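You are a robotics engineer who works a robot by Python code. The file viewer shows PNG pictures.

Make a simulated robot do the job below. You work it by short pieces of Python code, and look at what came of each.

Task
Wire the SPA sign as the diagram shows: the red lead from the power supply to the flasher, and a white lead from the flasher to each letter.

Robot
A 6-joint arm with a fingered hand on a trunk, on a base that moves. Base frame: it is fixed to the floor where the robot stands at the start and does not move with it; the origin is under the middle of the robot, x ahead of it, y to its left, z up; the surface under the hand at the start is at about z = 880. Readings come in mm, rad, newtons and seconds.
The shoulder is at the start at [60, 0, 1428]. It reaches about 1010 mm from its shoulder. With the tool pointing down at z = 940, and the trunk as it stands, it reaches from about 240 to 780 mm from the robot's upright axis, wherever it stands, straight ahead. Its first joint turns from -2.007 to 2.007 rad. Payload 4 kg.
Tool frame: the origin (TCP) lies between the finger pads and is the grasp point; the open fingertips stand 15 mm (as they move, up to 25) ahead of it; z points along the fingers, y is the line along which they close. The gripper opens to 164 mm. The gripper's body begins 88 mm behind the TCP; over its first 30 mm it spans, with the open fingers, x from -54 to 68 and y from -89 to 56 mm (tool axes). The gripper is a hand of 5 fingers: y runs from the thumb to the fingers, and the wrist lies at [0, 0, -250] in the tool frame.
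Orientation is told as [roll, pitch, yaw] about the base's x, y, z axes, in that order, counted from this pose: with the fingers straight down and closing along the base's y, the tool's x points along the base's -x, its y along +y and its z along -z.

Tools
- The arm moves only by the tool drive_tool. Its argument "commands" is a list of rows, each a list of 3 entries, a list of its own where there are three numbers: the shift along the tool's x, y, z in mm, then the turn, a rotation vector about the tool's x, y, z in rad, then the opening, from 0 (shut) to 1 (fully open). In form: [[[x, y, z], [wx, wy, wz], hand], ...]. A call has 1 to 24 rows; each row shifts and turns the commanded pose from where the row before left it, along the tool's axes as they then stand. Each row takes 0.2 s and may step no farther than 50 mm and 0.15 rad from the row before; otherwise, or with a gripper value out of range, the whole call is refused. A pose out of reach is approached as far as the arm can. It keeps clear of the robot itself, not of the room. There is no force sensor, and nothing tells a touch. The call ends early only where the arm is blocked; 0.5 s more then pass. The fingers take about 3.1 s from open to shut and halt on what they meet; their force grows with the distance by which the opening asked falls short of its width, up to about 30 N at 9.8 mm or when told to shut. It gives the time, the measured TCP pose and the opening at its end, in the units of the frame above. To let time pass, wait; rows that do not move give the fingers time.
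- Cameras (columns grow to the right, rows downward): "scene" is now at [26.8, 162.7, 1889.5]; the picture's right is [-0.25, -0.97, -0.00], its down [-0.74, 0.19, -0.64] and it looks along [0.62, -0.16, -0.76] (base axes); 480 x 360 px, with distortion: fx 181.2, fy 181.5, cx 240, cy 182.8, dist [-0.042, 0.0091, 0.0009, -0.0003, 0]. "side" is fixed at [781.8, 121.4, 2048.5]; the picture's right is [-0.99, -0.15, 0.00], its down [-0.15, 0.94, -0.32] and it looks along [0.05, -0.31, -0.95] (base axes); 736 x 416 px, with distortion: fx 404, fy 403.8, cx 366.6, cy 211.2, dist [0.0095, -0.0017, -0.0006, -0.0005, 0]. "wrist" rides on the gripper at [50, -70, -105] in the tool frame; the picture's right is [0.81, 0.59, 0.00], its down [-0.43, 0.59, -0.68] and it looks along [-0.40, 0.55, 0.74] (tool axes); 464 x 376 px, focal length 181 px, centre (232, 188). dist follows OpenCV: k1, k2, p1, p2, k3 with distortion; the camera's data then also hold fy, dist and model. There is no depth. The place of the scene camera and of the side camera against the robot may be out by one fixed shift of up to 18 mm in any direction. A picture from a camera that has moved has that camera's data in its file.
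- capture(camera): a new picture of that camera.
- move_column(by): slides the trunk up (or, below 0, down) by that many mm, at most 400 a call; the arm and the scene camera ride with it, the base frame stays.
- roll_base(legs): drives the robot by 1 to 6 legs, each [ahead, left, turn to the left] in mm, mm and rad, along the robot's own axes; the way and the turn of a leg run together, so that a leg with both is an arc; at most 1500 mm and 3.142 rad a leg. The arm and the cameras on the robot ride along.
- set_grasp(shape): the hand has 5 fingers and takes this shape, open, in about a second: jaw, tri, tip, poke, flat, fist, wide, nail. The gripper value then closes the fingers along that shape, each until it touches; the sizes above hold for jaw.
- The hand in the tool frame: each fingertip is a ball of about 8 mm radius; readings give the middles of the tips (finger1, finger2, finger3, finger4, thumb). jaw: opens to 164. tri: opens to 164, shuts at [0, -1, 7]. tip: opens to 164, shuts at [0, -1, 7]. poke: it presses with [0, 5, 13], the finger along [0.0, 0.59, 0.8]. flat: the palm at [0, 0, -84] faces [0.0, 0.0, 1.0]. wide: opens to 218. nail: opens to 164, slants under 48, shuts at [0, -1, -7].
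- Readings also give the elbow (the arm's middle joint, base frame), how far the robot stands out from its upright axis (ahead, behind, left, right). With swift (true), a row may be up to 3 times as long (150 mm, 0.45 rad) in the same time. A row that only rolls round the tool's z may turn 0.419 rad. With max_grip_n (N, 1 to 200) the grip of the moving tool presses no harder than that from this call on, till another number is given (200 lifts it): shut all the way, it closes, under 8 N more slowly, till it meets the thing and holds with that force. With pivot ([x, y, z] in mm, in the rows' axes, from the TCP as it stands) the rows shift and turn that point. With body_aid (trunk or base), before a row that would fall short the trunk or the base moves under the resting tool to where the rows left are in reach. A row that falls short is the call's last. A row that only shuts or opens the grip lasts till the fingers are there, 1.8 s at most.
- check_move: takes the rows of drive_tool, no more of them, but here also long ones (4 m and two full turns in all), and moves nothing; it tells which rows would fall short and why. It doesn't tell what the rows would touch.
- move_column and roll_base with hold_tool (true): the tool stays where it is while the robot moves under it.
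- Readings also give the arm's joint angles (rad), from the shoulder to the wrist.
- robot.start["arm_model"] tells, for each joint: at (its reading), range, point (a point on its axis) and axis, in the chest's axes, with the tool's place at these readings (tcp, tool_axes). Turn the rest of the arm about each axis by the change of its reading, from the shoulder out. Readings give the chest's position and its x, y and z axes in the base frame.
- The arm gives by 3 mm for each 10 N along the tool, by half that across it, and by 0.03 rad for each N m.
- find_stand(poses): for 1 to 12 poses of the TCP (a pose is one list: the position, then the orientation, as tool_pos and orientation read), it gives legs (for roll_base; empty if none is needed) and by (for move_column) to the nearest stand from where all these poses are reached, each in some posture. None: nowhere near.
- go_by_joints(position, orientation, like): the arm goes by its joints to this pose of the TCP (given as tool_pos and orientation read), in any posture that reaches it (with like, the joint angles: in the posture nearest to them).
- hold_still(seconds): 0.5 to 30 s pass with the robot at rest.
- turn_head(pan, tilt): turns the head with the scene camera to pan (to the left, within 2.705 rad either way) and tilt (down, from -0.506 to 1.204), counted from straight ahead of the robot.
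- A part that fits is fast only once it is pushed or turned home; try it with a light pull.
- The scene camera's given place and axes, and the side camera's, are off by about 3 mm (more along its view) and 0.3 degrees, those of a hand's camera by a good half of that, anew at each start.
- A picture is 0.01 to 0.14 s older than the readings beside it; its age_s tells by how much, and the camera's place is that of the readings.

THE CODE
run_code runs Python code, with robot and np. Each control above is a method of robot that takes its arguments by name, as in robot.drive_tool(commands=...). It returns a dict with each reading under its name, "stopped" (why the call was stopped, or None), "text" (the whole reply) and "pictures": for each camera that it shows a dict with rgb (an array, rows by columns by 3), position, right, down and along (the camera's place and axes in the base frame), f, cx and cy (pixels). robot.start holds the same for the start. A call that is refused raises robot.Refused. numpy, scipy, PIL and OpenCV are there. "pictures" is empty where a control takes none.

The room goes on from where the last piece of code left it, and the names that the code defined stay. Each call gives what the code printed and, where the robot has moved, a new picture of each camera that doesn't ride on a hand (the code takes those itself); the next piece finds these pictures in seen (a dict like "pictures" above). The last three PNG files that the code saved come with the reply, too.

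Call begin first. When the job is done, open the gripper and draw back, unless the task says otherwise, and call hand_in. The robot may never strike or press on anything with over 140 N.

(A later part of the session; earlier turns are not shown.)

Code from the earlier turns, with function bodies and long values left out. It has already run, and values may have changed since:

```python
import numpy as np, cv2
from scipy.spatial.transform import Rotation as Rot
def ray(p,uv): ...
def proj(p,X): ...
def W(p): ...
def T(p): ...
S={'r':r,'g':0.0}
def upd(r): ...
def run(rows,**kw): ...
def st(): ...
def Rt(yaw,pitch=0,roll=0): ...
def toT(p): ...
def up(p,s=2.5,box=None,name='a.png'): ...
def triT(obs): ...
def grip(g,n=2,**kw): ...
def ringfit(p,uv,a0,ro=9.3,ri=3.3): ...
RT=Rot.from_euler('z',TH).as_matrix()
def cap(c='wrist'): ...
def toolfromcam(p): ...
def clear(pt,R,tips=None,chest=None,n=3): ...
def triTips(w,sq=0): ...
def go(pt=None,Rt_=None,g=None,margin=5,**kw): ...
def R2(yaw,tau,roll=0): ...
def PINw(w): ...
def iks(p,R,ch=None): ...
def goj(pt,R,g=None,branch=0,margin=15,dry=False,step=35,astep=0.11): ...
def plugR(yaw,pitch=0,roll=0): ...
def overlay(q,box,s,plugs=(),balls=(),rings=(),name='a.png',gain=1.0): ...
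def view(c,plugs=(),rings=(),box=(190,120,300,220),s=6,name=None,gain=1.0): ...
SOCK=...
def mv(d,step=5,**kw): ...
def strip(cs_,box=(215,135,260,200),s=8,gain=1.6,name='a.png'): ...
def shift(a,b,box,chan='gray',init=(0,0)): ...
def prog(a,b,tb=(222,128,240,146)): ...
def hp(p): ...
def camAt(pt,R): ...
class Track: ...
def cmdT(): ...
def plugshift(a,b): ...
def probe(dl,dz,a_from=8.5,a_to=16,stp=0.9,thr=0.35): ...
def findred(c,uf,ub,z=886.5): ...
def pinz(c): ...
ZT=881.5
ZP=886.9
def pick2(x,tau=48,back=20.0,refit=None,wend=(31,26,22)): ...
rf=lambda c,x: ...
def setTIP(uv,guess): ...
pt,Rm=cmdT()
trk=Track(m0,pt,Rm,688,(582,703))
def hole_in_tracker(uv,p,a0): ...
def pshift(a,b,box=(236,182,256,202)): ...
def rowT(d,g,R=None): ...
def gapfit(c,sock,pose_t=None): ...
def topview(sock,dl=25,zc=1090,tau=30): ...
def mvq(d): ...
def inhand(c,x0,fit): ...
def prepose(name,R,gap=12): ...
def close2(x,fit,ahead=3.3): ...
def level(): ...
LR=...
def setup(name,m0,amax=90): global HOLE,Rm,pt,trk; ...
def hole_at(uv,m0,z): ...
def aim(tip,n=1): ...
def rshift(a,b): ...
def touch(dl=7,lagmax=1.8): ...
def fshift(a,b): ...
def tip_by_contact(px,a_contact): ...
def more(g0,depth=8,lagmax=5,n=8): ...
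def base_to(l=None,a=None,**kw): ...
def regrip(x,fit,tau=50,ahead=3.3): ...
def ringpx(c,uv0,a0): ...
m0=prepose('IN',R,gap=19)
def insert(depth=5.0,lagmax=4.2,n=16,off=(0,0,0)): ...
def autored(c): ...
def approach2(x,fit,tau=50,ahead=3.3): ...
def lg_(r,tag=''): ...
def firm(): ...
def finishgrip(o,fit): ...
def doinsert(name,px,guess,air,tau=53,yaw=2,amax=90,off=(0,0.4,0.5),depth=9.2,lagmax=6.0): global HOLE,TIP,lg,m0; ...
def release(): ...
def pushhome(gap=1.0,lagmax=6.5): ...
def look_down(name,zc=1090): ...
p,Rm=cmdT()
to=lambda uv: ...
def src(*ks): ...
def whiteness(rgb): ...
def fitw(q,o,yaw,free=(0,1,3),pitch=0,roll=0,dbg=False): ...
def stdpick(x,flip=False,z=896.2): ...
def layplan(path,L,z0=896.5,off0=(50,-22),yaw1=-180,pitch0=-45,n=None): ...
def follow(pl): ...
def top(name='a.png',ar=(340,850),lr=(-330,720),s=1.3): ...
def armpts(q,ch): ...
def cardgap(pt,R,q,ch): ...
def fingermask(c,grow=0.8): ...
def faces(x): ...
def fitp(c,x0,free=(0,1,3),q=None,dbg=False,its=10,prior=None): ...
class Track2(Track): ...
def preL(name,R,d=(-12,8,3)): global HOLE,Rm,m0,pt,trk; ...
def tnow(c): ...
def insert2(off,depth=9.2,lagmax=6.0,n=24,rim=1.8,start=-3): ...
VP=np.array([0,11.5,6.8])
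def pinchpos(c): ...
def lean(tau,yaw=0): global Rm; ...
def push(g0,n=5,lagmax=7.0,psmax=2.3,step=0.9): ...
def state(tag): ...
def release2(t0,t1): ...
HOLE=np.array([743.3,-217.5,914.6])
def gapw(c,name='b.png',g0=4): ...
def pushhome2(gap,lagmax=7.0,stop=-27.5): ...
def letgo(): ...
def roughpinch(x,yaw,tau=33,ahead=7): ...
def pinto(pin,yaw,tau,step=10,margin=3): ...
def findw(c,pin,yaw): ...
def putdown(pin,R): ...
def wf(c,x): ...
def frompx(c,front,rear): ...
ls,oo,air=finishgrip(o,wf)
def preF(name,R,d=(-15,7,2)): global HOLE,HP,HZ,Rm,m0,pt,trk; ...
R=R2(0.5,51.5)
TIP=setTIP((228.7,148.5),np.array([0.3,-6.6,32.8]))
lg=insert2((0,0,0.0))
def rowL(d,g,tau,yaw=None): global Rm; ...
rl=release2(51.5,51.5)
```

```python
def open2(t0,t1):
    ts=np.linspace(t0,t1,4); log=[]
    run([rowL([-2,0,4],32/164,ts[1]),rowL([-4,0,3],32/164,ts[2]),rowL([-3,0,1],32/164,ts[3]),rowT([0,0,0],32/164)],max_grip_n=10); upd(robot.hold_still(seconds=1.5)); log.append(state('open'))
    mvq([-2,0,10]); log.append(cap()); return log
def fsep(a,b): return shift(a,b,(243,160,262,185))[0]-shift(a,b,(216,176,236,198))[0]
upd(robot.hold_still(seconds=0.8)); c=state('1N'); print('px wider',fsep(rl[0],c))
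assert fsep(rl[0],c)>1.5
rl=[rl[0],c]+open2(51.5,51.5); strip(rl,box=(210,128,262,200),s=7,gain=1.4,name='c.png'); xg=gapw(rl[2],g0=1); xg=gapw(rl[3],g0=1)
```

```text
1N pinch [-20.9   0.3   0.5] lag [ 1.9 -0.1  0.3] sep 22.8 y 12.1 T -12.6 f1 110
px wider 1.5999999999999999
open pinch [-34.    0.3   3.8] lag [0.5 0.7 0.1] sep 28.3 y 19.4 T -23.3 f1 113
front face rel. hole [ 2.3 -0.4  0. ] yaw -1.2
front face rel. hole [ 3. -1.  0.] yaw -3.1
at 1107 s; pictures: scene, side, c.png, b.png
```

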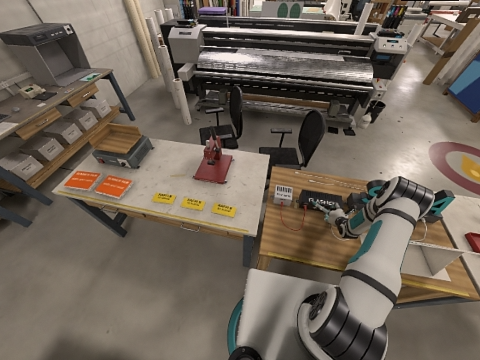

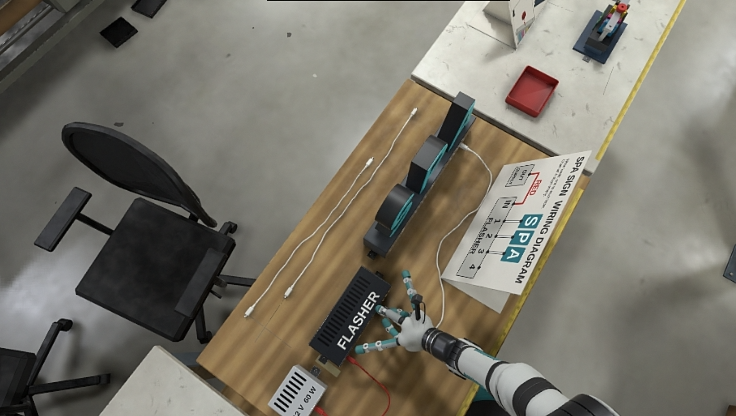

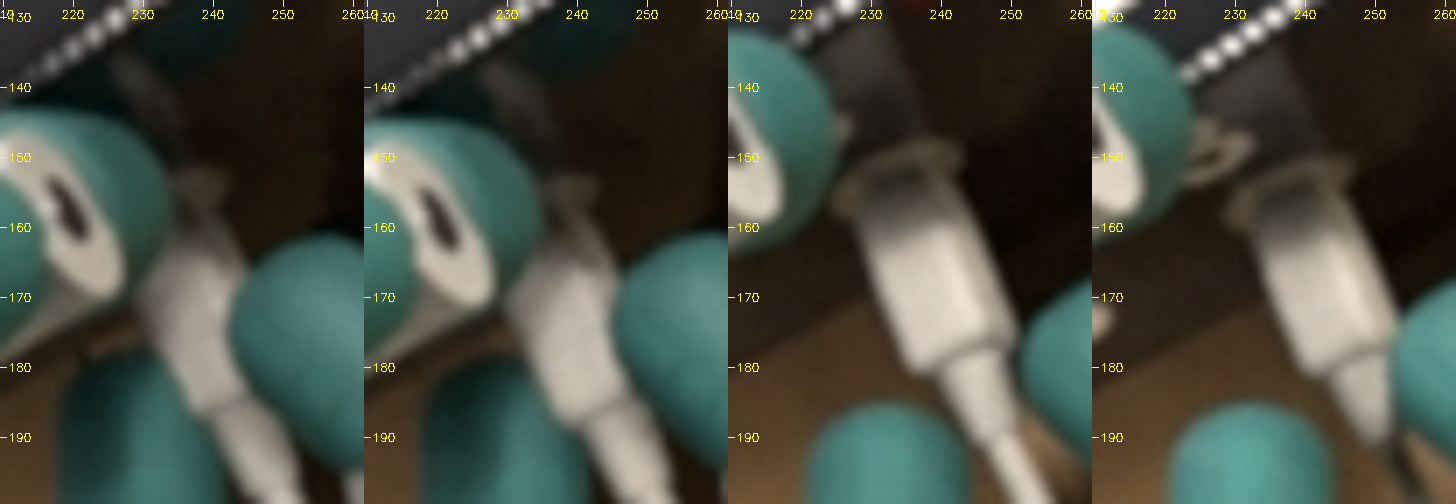

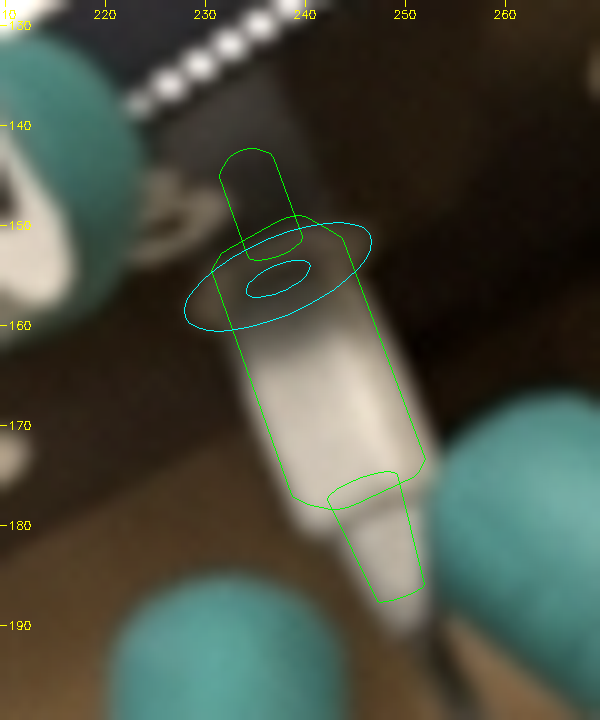

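```python
ph=pushhome2(0.5,lagmax=6.0); lv=letgo(); strip([ph[0],ph[-1]]+lv,box=(210,128,262,200),s=7,gain=1.4)
```

```text
card [136.5 139.5 143. ]
pinch [-34.2  -0.2  -0.8] [[113.2, -37.1, -10.6], [9.9, 12.7, 7.7], [-9.6, 12.7, 7.3], [-110.3, -35.6, -9.3], [0.4, -15.7, 7.2]]
[-32.5  -0.2   0.8] lag 1.3 [  9.2 -10. ] [14.4 14. ] 113.2 [-15.7   7.2]
[-31.7   0.2   0.2] lag 2.0 [ 10.1 -10.1] [12.9 12.7] 113.2 [-15.7   7.2]
[-31.5   0.1  -0.2] lag 3.3 [ 10.3 -10.2] [12.9 13.4] 113.2 [-15.7   7.2]
[-31.    0.1  -1.1] lag 4.3 [ 10.3 -10.2] [12.9 13.4] 113.2 [-15.7   7.2]
[-30.1   0.3  -1.5] lag 4.9 [ 10.3 -10.2] [12.9 13.4] 113.2 [-15.7   7.2]
[-29.5   0.8  -1.3] lag 5.8 [11.3 -9. ] [13.7 13.4] 113.2 [-15.7   7.2]
[-29.    0.7  -1.7] lag 6.8 [11.3 -9.9] [13.7 14.3] 113.2 [-15.7   7.2]
1N pinch [-29.8   1.3  -2.6] lag [ 2.8 -0.1  1.4] sep 19.7 y 14.5 T -14.7 f1 110
open pinch [-33.3  -0.1   0.3] lag [-0.1  0.5  0.4] sep 25.7 y 17.9 T -21.8 f1 113
at 1127 s; pictures: scene, side, a.png
```

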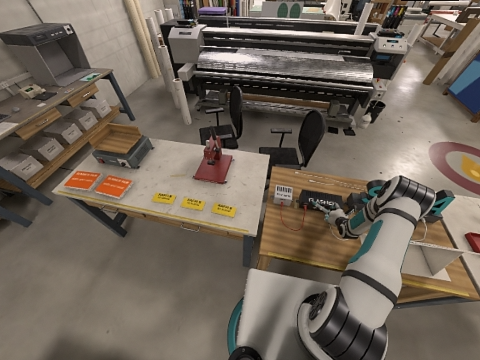

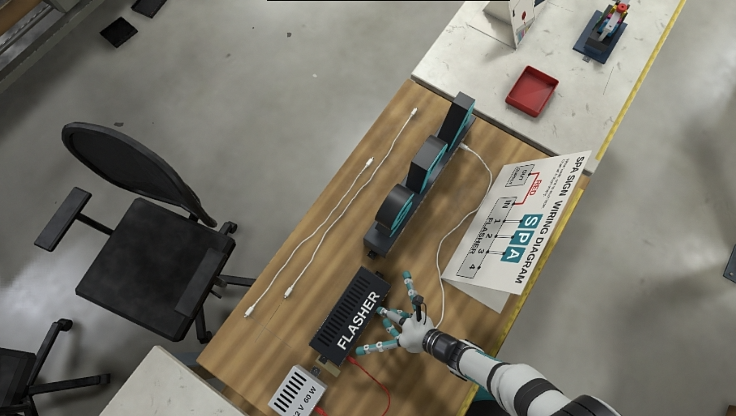

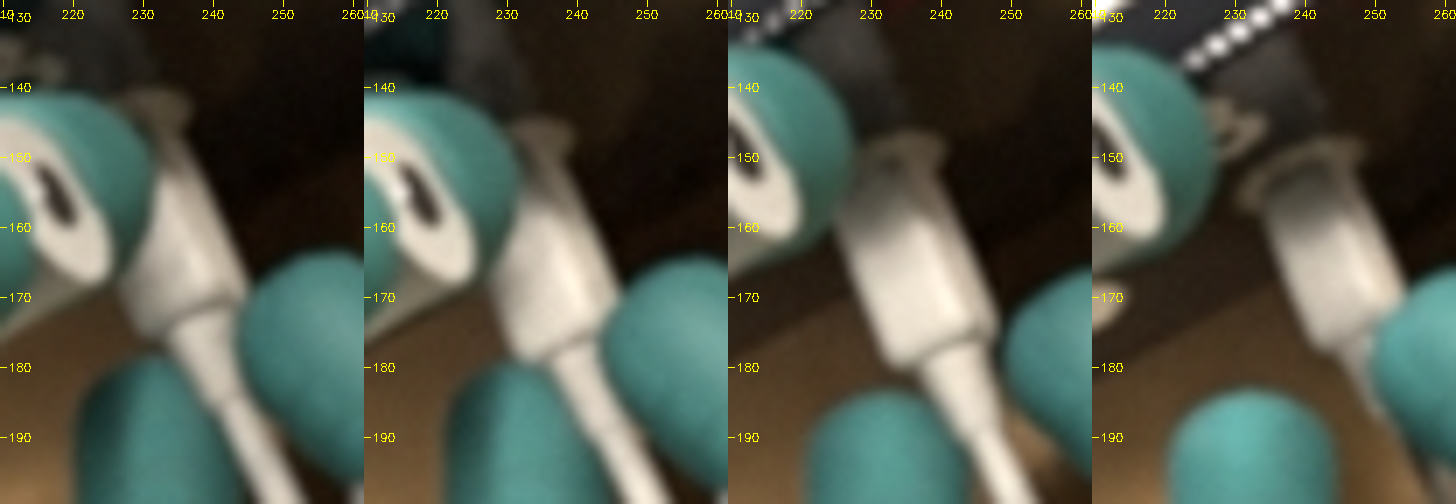

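```python
p,R=cmdT(); mv([-5,0,40],step=15); go([620,400,1200],R2(0,40),40/164)
goj([560,700,1250],Rt(-90)); 
base_to(l=300,a=0); sd=top(ar=(340,1030),lr=(-330,720),s=1.2); base_to(l=305,a=120); base_to(l=305,a=200)
```

```text
DEVIATION [ 0.4  4.2 -1.1] 0.005 
joint path 30 rows; least gap (189.3, 'letters', 'f1tip') q [-0.26  0.44  0.    1.83  0.    0.87  0.27]
chest(table) [   1.9  306.7 1428.9] heading 0.7
t 1139.1 TCP(table) [ 560.7  447.7 1249.6] rpy(table,deg) [ -0.2  -0.2 -89.9] w 39.3 q [-0.26, 0.435, 0.0, 1.838, 0.0, 0.869, 0.271]
chest(table) [ 122.8  305.2 1427.9] heading 0.8
t 1140.9 TCP(table) [ 681.7  446.7 1247.4] rpy(table,deg) [ -0.3  -0.1 -89.9] w 39.3 q [-0.258, 0.436, 0.0, 1.838, 0.0, 0.869, 0.269]
chest(table) [ 201.3  307.2 1428. ] heading 0.8
t 1142.5 TCP(table) [ 759.6  446.7 1248.3] rpy(table,deg) [ -0.3  -0.1 -89.9] w 39.3 q [-0.258, 0.438, 0.0, 1.834, 0.0, 0.869, 0.269]
at 1142 s; pictures: scene, side, a.png
```

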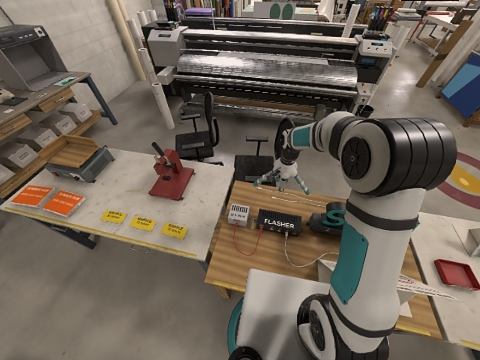

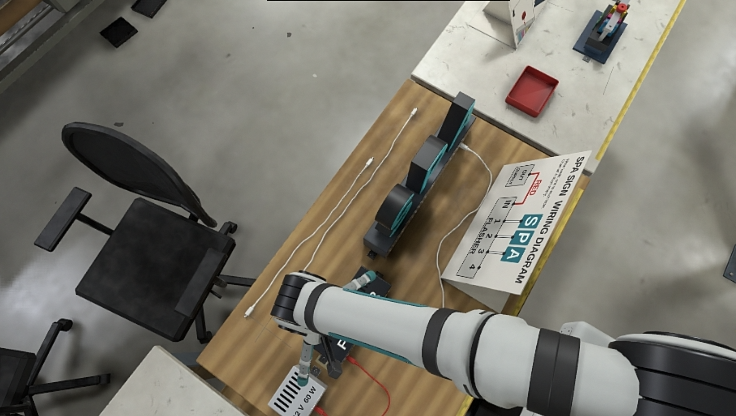

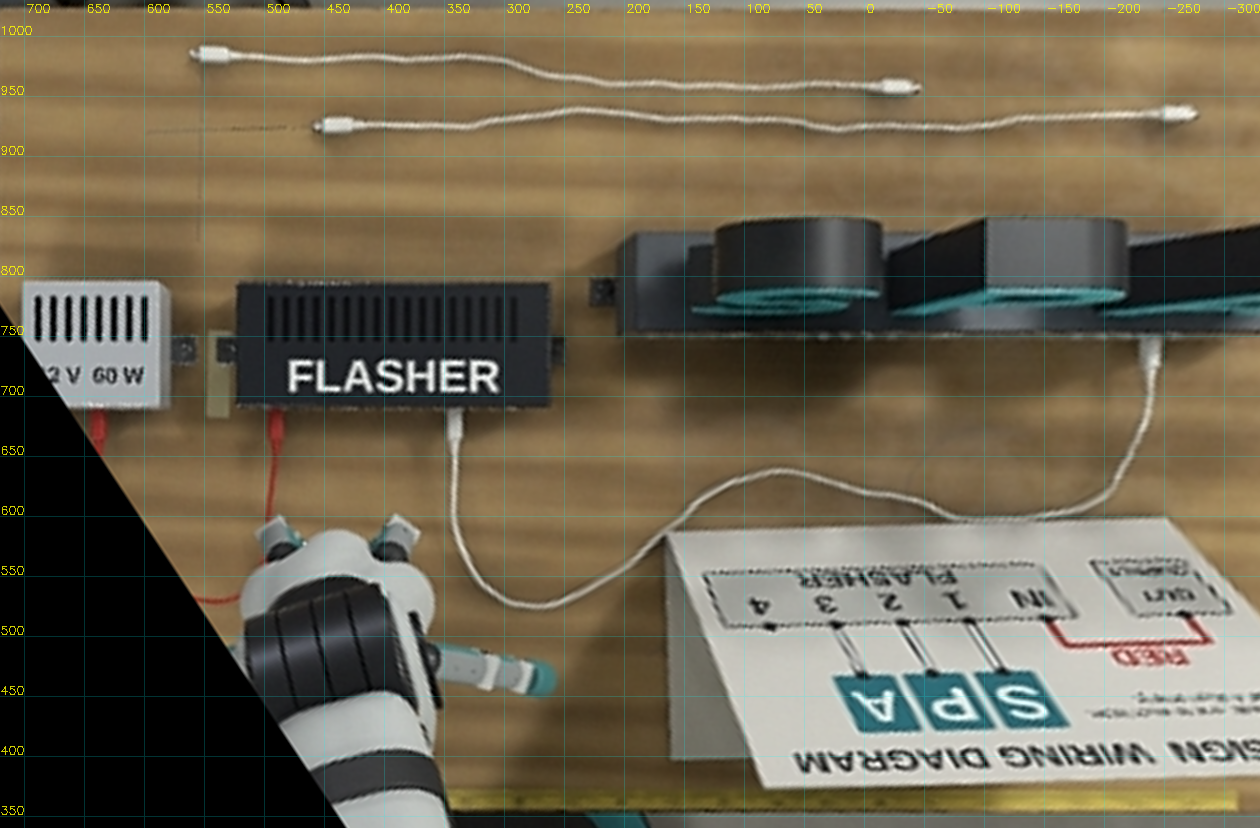

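```python
print(iks(np.array([926,444,896.]),Rt(-90))[0],clear(np.array([926,444,896.]),Rt(-90)))
go([926,444,1050],Rt(-90),36/164); go([926,444,925],Rt(-90),36/164,step=25); grip(36/164,2); c=cap()
x=fitw(toT(c),[926,456.5,ZP],90)[0]; x=wf(c,x); print(x.round(1)); view(c,[(x[:3],plugR(*x[3:]))],box=(190,100,300,200),s=7,name='b.png')
k=stdpick(x)
```

```text
(0.58, array([-0.188,  1.574,  0.   ,  0.728,  0.002,  0.838,  0.2  ])) [(0.0, 'table', 'f3tip'), (57.6, 'flasher', 'cam'), (92.4, 'supply', 'f1tip')]
[926.2 458.3 886.9  91.    0.    0. ]
fit [925.3 459.2 886.9  92.1   0.    0. ] corr [ -1.6   0.4 -21.7]
t 1148.8 TCP(table) [925.4 448.7 896.2] rpy(table,deg) [  0.2   0.  -89. ] w 31.0 q [-0.195, 1.564, 0.0, 0.745, -0.002, 0.827, 0.194]
7.9 [[111.1, -35.9, -8.9], [8.3, 11.2, 7.6], [-8.1, 10.7, 7.9], [-113.5, -36.9, -11.7], [-0.4, -13.8, 7.6]]
9.1 [[97.0, -32.4, 1.8], [6.8, 10.0, 6.8], [-6.9, 9.8, 7.6], [-89.0, -28.6, 5.1], [0.4, -13.1, 7.9]]
at 1152 s; pictures: scene, side, b.png, a.png
```

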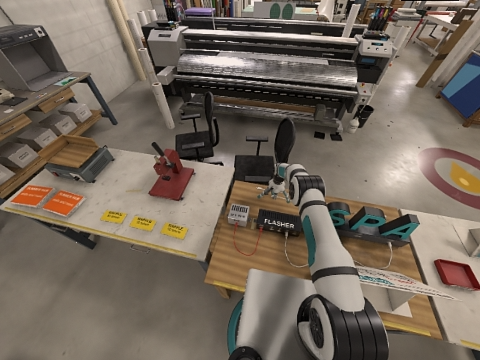

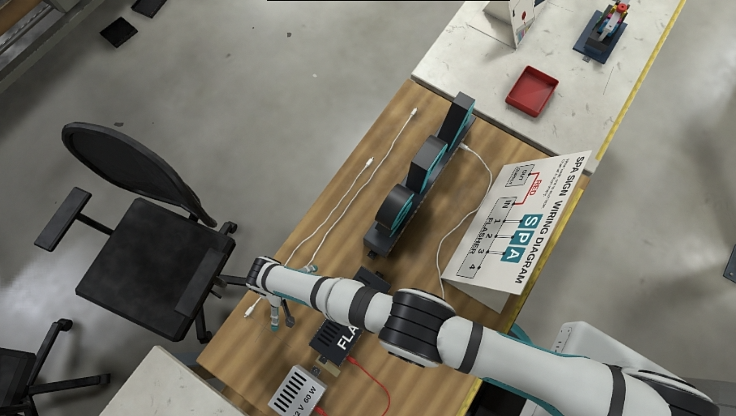

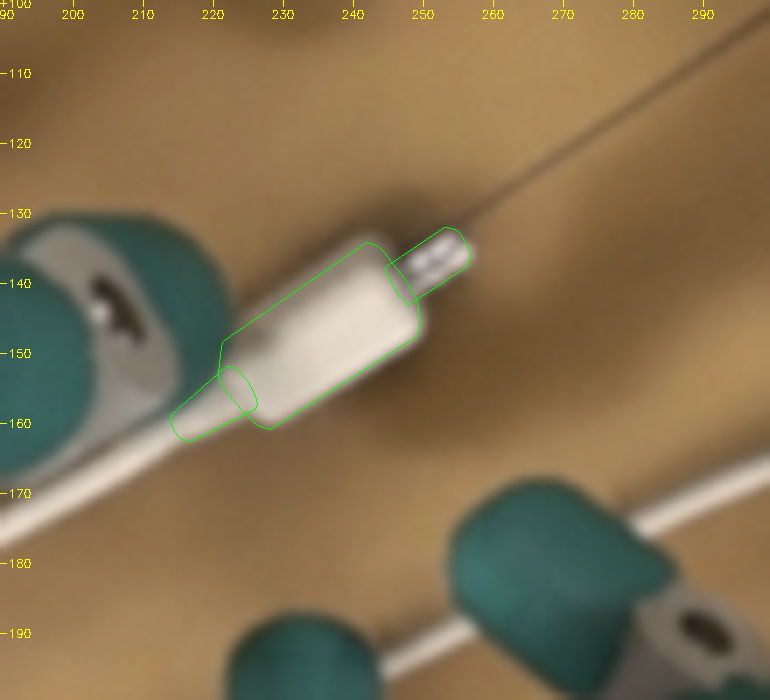

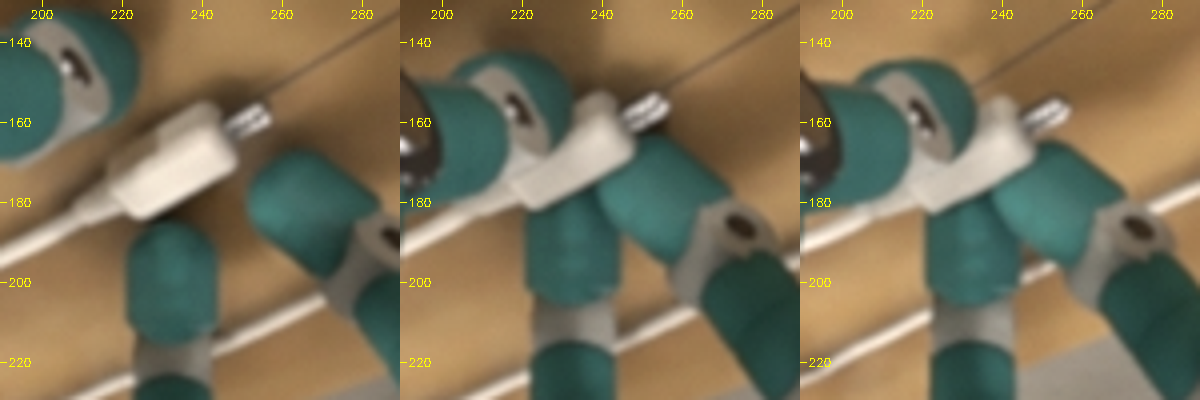

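```python
way=[([915,430,1050],Rt(-90,0)),([900,380,1250],Rt(-90,-10)),([890,340,1500],Rt(-90,-30)),([880,340,1730],Rt(-90,-45))]
go(*way[0],step=25); go(*way[1],step=25); go(*way[2],step=18); go(*way[3],step=12); upd(robot.hold_still(seconds=3)); st(); print(S['r']['fingertips'])
k=cap(); strip([k],box=(150,100,330,260),s=4,gain=1.1,name='b.png'); sc=cap('scene'); uv=proj(sc,W([890,300,1020])); up(sc,8,(int(uv[0])-50,int(uv[1])-60,int(uv[0])+50,int(uv[1])+40),'a.png')
```

```text
t 1167.6 TCP(table) [ 879.   340.1 1729.7] rpy(table,deg) [ 44.9   0.1 -90.1] w 9.2 q [-0.059, 0.056, 0.0, 1.29, -0.059, 1.012, 0.086]
[[100.0, -32.5, -0.4], [7.6, 10.1, 7.4], [-6.9, 9.8, 7.6], [-89.0, -28.6, 5.1], [0.4, -13.1, 7.9]]
at 1168 s; pictures: scene, side, b.png, a.png
```

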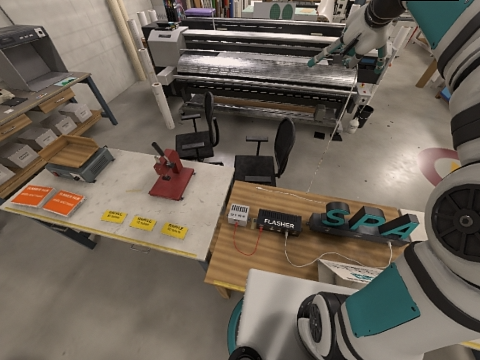

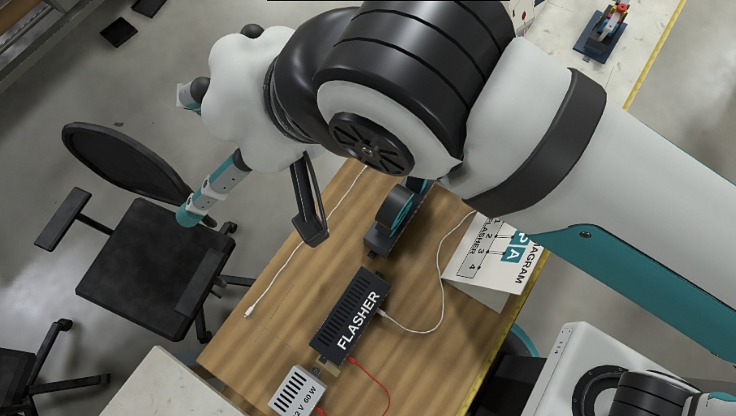

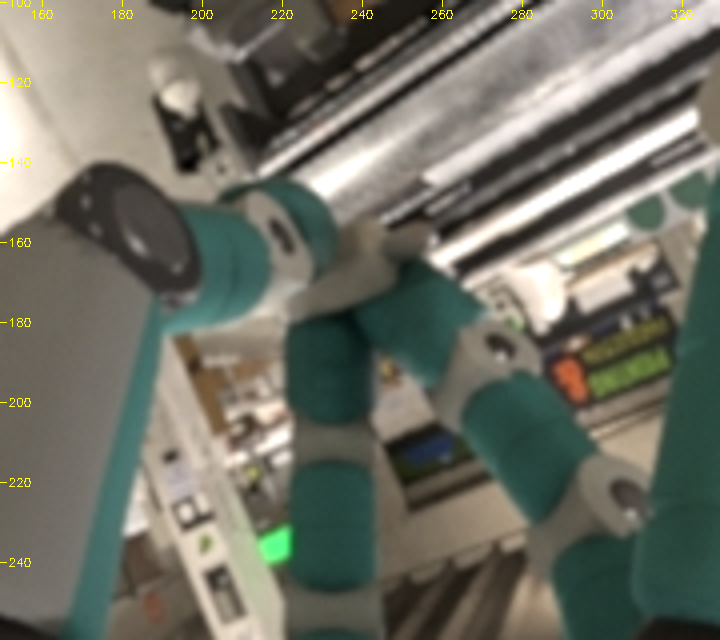

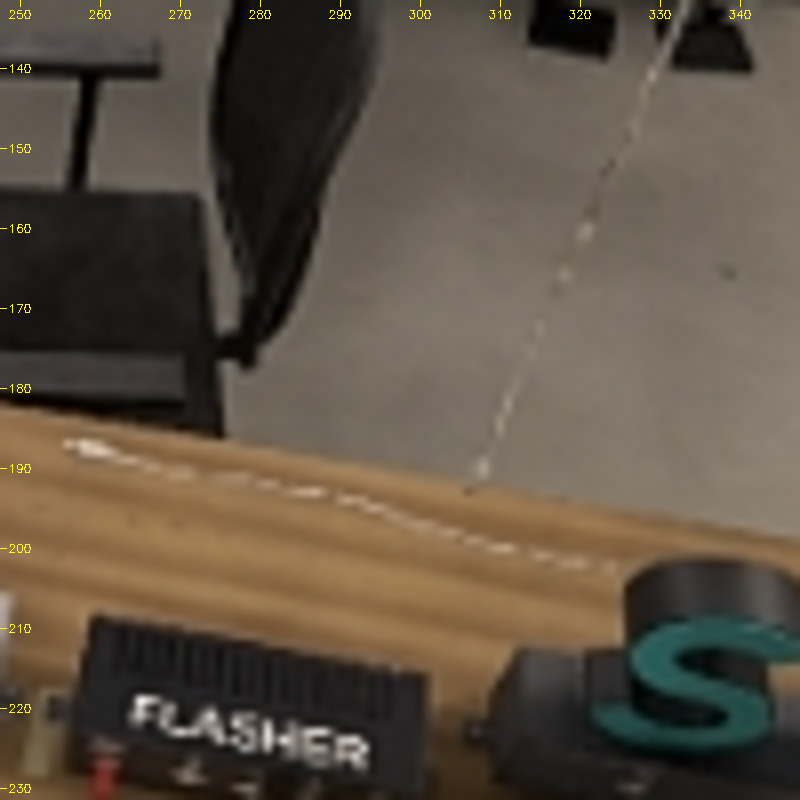

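```python
go([850,370,1730],Rt(-90,-45),step=12); base_to(a=0)
print([iks(np.array(p_,float),Rt(-90,pt_),(np.array([-60,100,1428.]),np.eye(3)))[0] for p_,pt_ in (([620,320,1640],-40),([480,310,1480],-25),([400,340,1370],-15),([400,480,1180],0),([440,590,900],0))])
base_to(l=100,a=-60,hold_tool=True)
go([620,320,1670],Rt(-90,-42),step=10); upd(robot.hold_still(seconds=4)); sc=cap('scene'); sd=cap('side'); st()
def zoom(c,X,r,s,name):
    uv=proj(c,W(X)); return up(c,s,(int(uv[0])-r,int(uv[1])-r,int(uv[0])+r,int(uv[1])+r),name)
zoom(sc,[630,270,960],30,12,'a.png'); zoom(sd,[630,270,960],45,8,'b.png');
```

```text
chest(table) [  -2.8  303.7 1426.4] heading 0.9
t 1174.0 TCP(table) [ 647.1  367.  1729.1] rpy(table,deg) [ 44.9   0.1 -90. ] w 9.1 q [-0.134, -0.021, 0.0, 1.375, -0.122, 1.011, 0.173]
[(0.4, array([-0.445,  0.202,  0.   ,  1.303, -0.331,  1.014,  0.53 ])), (0.29, array([-0.509, -0.024,  0.   ,  1.878, -0.262,  0.918,  0.63 ])), (0.33, array([-0.619,  0.012,  0.   ,  2.084, -0.202,  0.841,  0.739])), (0.63, array([-0.758,  0.632,  0.   ,  1.729,  0.001,  0.78 ,  0.758])), (0.66, array([-0.838,  1.486,  0.   ,  0.906,  0.001,  0.749,  0.837]))]
chest(table) [ -57.   102.8 1428.1] heading 0.7
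t 1179.6 TCP(table) [ 648.5  368.8 1729.1] rpy(table,deg) [ 44.9   0.  -90.1] w 7.2 q [-0.501, 0.377, 0.0, 0.871, -0.382, 1.203, 0.525]
t 1186.1 TCP(table) [ 620.2  318.7 1670.2] rpy(table,deg) [ 41.8   0.  -89.9] w 7.7 q [-0.436, 0.183, 0.0, 1.264, -0.342, 1.042, 0.524]
at 1186 s; pictures: scene, side, a.png, b.png
```

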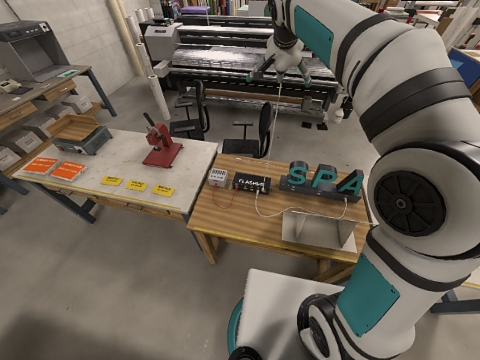

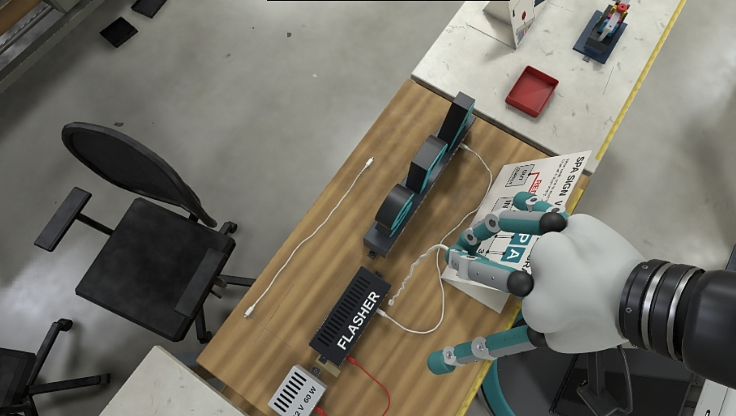

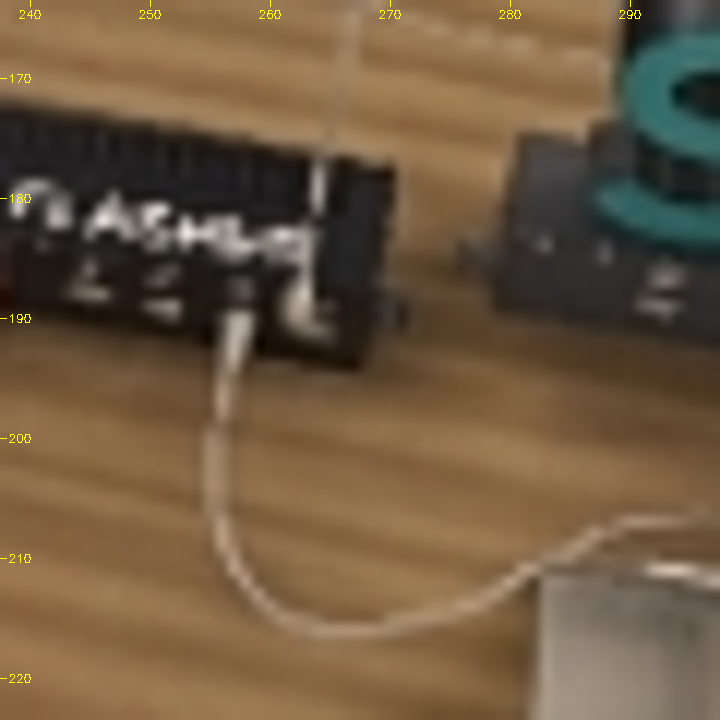

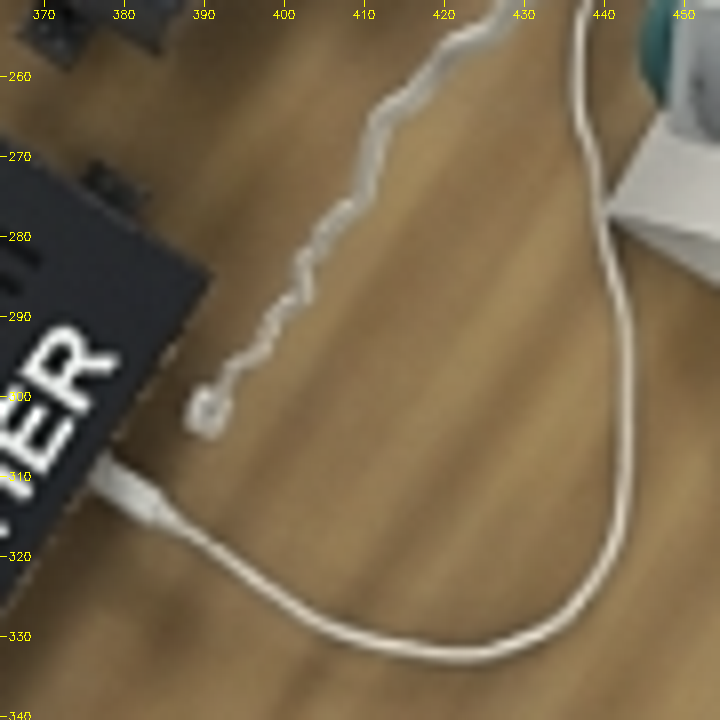

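```python
X,res=triT([(sd,(390.5,302)),(sc,(262,189.3))]); print(X,res); offs=X-T(S['cp']); print(offs)
tgt=np.array([650,262]); p0=np.array([tgt[0]-offs[0]+2,tgt[1]-offs[1]-5,ZT+22-offs[2]]); print(p0)
wp=[(p0+[0,0,15],-42),(p0+[-25,0,-15],-40),(p0+[-130,0,-130],-28),([415,325,p0[2]-255],-17),([400,400,p0[2]-390],-8)]
plan2=[(np.array(p_,float),Rt(-90,pt_)) for p_,pt_ in wp]
for p_,R_ in plan2: print(np.round(p_),iks(p_,R_)[0],clear(p_,R_,n=1))
assert 930<X[2]<1000
go(p0+[0,0,25],plan2[0][1],step=8); upd(robot.hold_still(seconds=2)); follow(plan2); st(); top(ar=(300,800),lr=(100,720),s=1.8);
```

```text
[666.9 311.2 949.2] [[-0.1, 0.3], [0.1, -0.0]]
[  46.85417068   -8.22888587 -720.88      ]
[ 605.14582932  265.22888587 1624.38      ]
[ 605.  265. 1639.] (0.38, array([-0.341,  0.063,  0.   ,  1.486, -0.296,  0.912,  0.453])) [(477.8, 'card', 'f4tip')]
[ 580.  265. 1609.] (0.32, array([-0.355,  0.007,  0.   ,  1.609, -0.302,  0.883,  0.484])) [(442.5, 'card', 'f4tip')]
[ 475.  265. 1494.] (0.18, array([-0.413, -0.139,  0.   ,  1.973, -0.254,  0.872,  0.547])) [(316.6, 'card', 'f4tip')]
[ 415.  325. 1369.] (0.31, array([-0.564, -0.004,  0.   ,  2.109, -0.223,  0.797,  0.714])) [(213.7, 'card', 'f4tip')]
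[ 400.  400. 1234.] (0.55, array([-0.672,  0.355,  0.   ,  2.016, -0.141,  0.665,  0.791])) [(166.7, 'card', 'f4tip')]
t 1198.3 TCP(table) [ 400.5  399.7 1233.1] rpy(table,deg) [  8.3   0.2 -89.8] w 6.4 q [-0.672, 0.356, 0.0, 2.019, -0.145, 0.654, 0.792]
at 1198 s; pictures: scene, side, a.png
```

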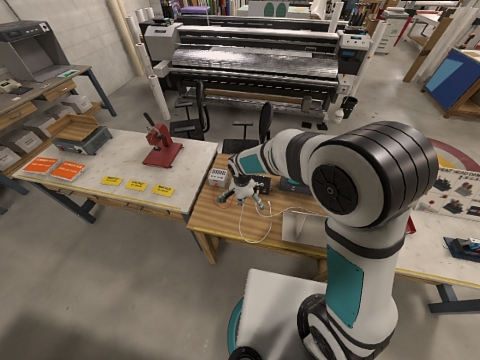

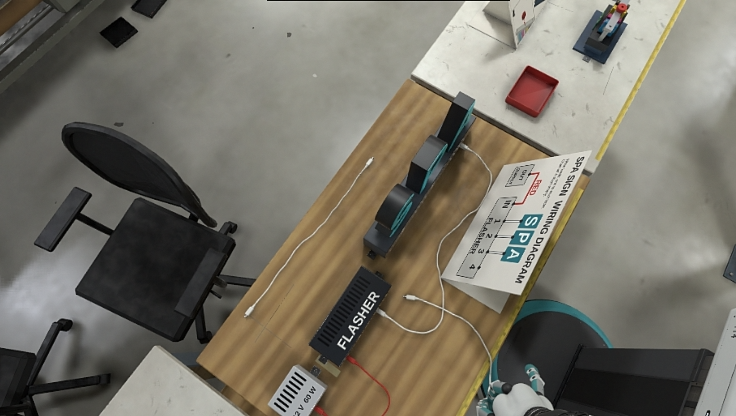

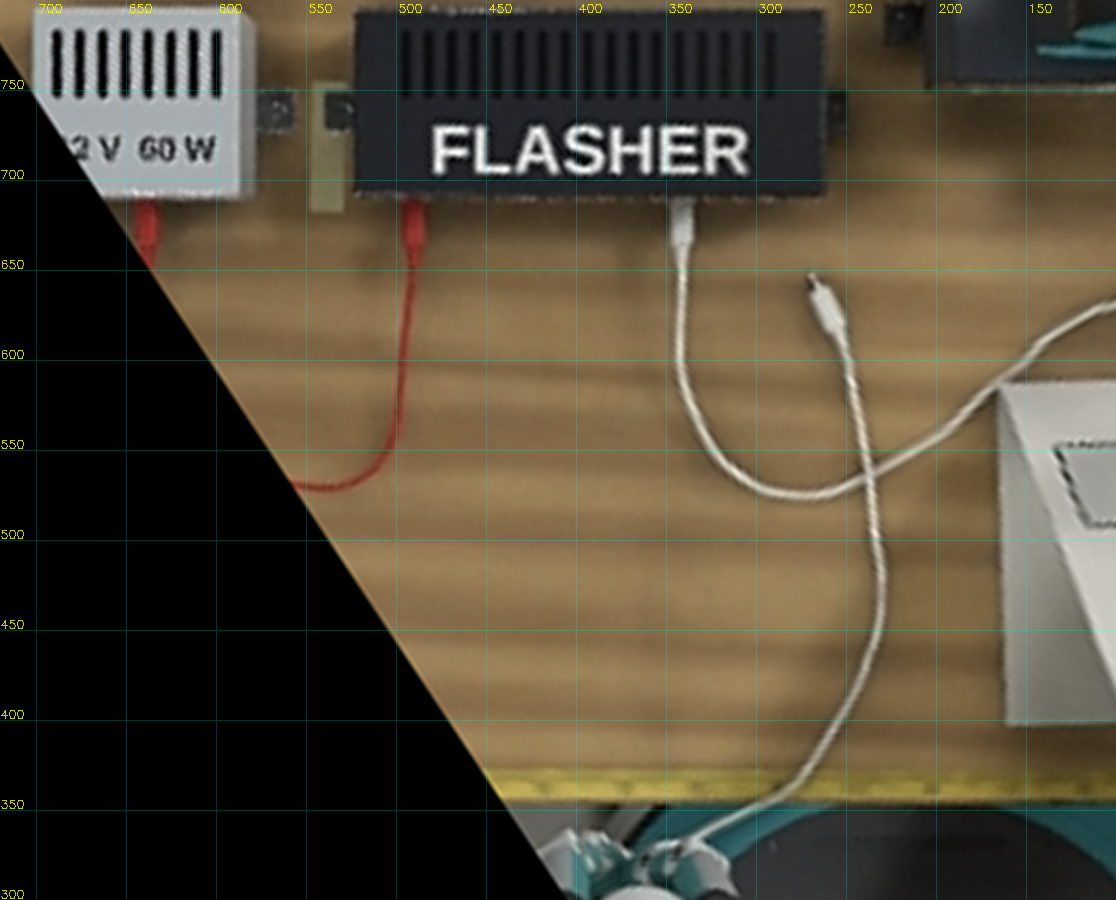

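```python
wp=[([420,490,1120],0),([440,565,1000],0),([445,590,940],0),([445,592,914],0)]
plan2=[(np.array(p_,float),Rt(-90,pt_)) for p_,pt_ in wp]
for p_,R_ in plan2: print(np.round(p_),iks(p_,R_)[0],clear(p_,R_,n=2))
follow(plan2); st(); print(S['r']['fingertips']); k=cap(); strip([k],box=(130,100,330,260),s=5,gain=1.1); zoom(cap('scene'),[480,450,885],65,7,'b.png');
```

```text
[ 420.  490. 1120.] (0.71, array([-0.731,  0.78 ,  0.   ,  1.653,  0.002,  0.707,  0.741])) [(224.6, 'table', 'Ttip'), (227.5, 'card', 'f4tip')]
[ 440.  565. 1000.] (0.7, array([-0.796,  1.173,  0.   ,  1.251,  0.002,  0.716,  0.808])) [(104.6, 'table', 'Ttip'), (120.4, 'tableL', 'f1tip')]
[445. 590. 940.] (0.67, array([-0.817,  1.372,  0.   ,  1.02 ,  0.002,  0.748,  0.829])) [(44.6, 'table', 'Ttip'), (60.2, 'tableL', 'f1tip')]
[445. 592. 914.] (0.67, array([-0.819,  1.446,  0.   ,  0.945,  0.002,  0.748,  0.831])) [(18.6, 'table', 'Ttip'), (46.9, 'tableL', 'f1tip')]
t 1205.3 TCP(table) [447.4 594.5 914.6] rpy(table,deg) [  0.   -0.1 -90. ] w 6.5 q [-0.82, 1.445, 0.0, 0.941, 0.0, 0.756, 0.833]
[[100.0, -32.5, -0.4], [5.8, 8.2, 6.1], [-3.5, 3.3, 3.8], [-89.0, -28.6, 5.1], [-0.8, -8.7, 5.6]]
at 1205 s; pictures: scene, side, a.png, b.png
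```

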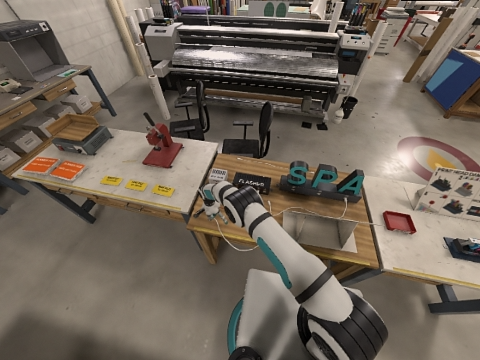

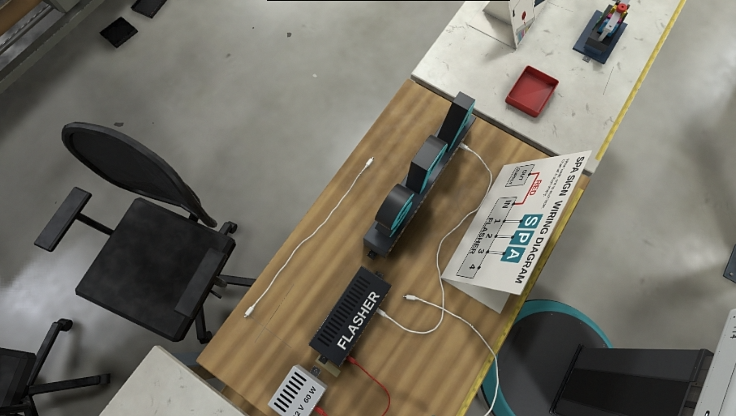

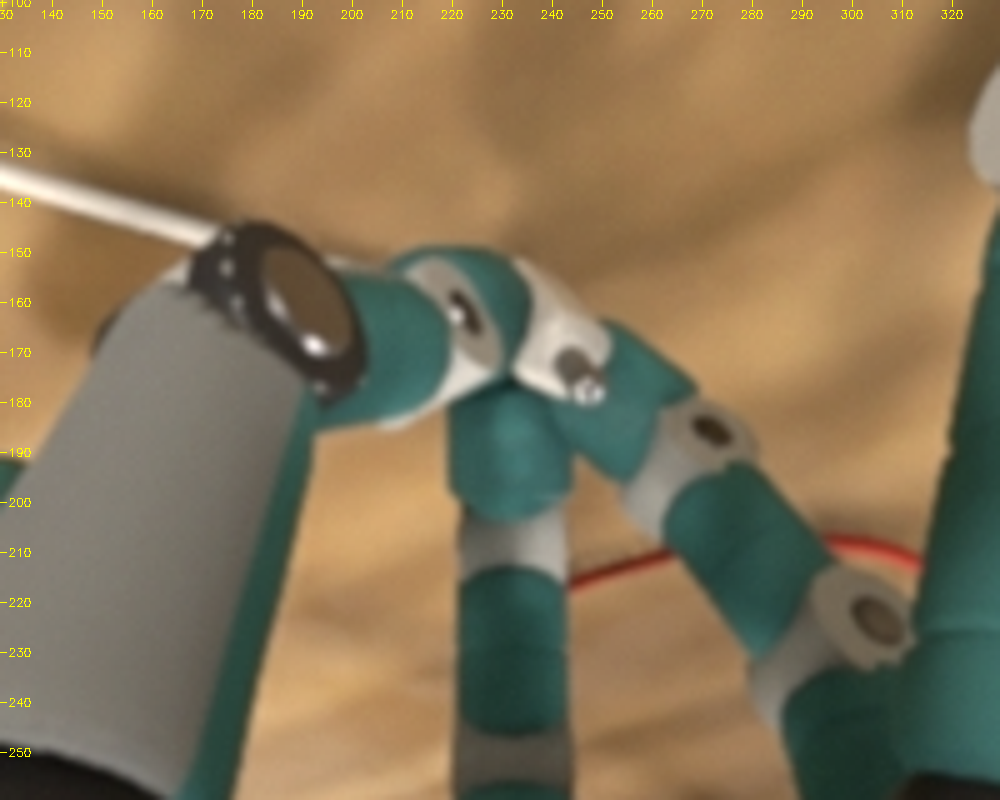

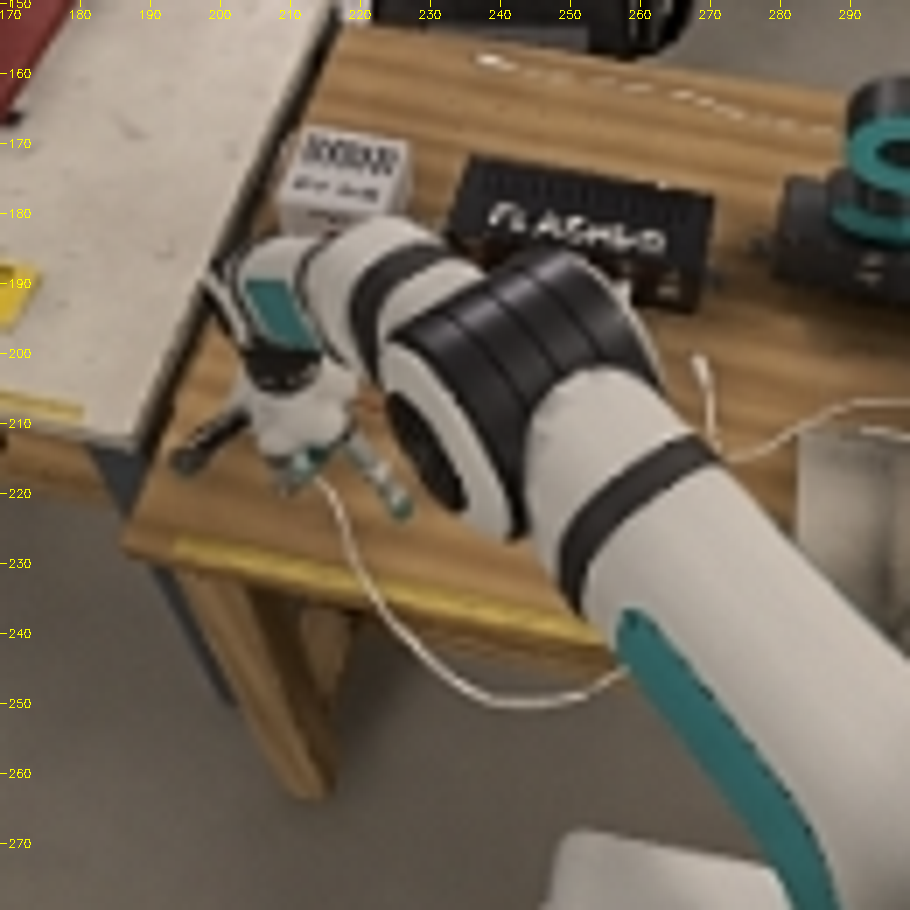

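```python
go([482,630,913],Rt(-90),step=8); mv([0,1,-3],step=3); k0=cap(); grip(18/164,2); k1=cap(); grip(32/164,2); upd(robot.hold_still(seconds=2)); k2=cap(); mv([0,0,20],step=10); upd(robot.hold_still(seconds=1)); k3=cap()
strip([k0,k1,k2,k3],box=(190,110,290,230),s=4,gain=1.1); print(S['r']['fingertips'])
```

```text
[[112.8, -37.0, -10.9], [13.8, 18.9, 5.6], [-14.1, 18.9, 7.3], [-109.3, -35.8, -8.3], [0.2, -23.9, 6.6]]
at 1216 s; pictures: scene, side, a.png
```

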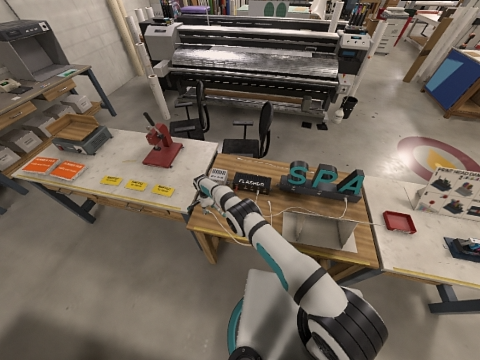

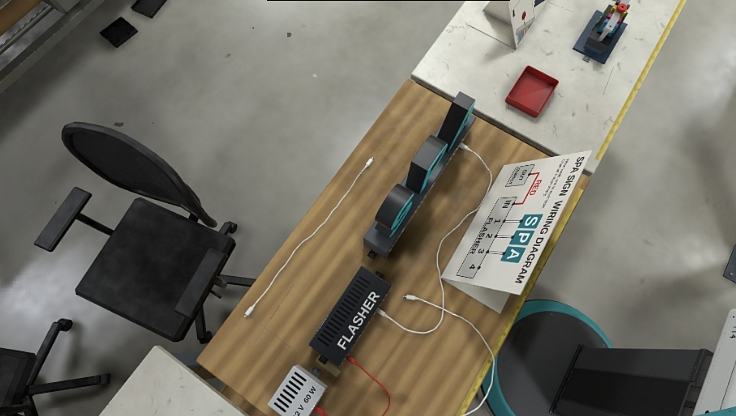

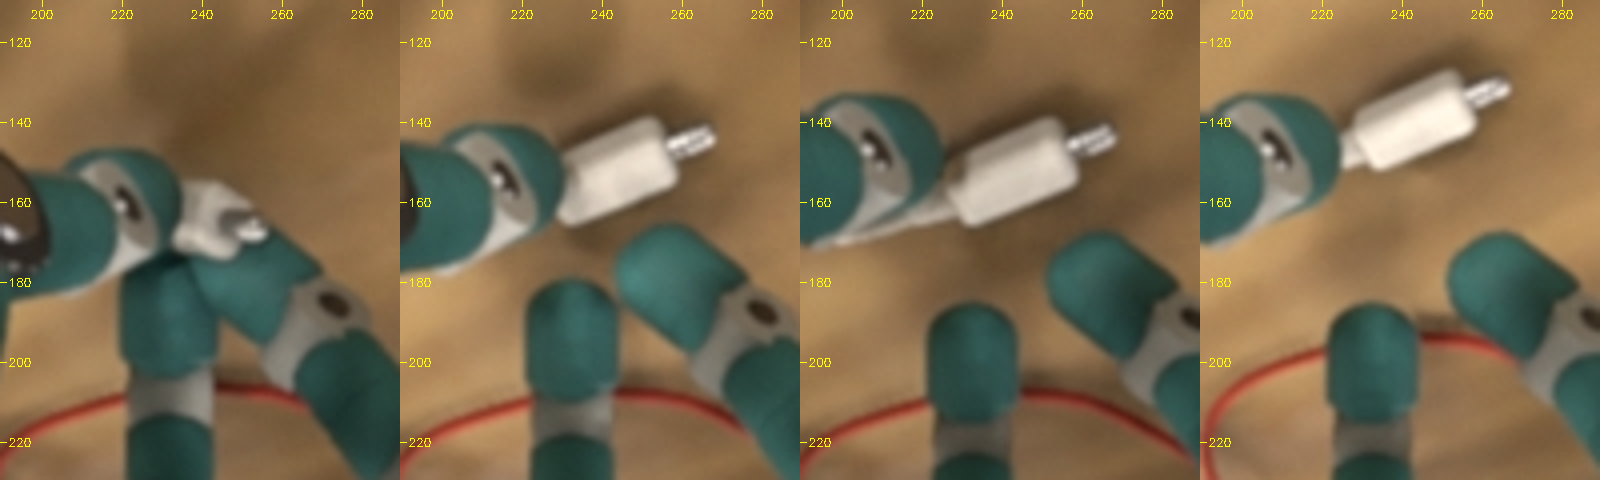

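```python
mv([0,0,60],step=20); go([520,450,1150],Rt(-130)); go([560,330,1150],Rt(-180)); base_to(l=440,a=20,hold_tool=True)
R=R2(5,43); pin=np.array([618,262,889.5]); print(iks(pin-R@PINw(32),R)[0],clear(pin-R@PINw(32),R,triTips(32)))
goj(pin+[0,20,220]-R@PINw(38),R,38/164); go(pin+[0,0,18]-R@PINw(38),R,step=20); grip(38/164,2); c=cap()
x=fitw(toT(c),[637,272,ZP],28)[0]; print(x.round(1)); view(c,[(x[:3],plugR(*x[3:]))],box=(170,100,320,250),s=6,gain=1.2,name='a.png'); x=wf(c,x); print(x.round(1))
```

```text
chest(table) [  16.5  449.  1428.3] heading 0.2
t 1229.4 TCP(table) [ 559.6  332.7 1149.8] rpy(table,deg) [  0.    0.2 179.3] w 31.6 q [0.237, 0.572, 0.0, 1.934, 0.002, 0.63, 1.346]
(0.37, array([0.488, 1.293, 0.   , 1.741, 2.496, 0.663, 0.097])) [(0.4, 'table', 'f2tip'), (26.0, 'card', 'wrist'), (28.4, 'flasher', 'Ttip')]
joint path 16 rows; least gap (85.6, 'letters', 'f1tip') q [0.44 0.68 0.   2.12 2.3  0.48 0.38]
[635.4 273.8 886.9  32.9   0.    0. ]
[635.2 272.7 886.9  23.8   0.    0. ]
at 1237 s; pictures: scene, side, a.png
```

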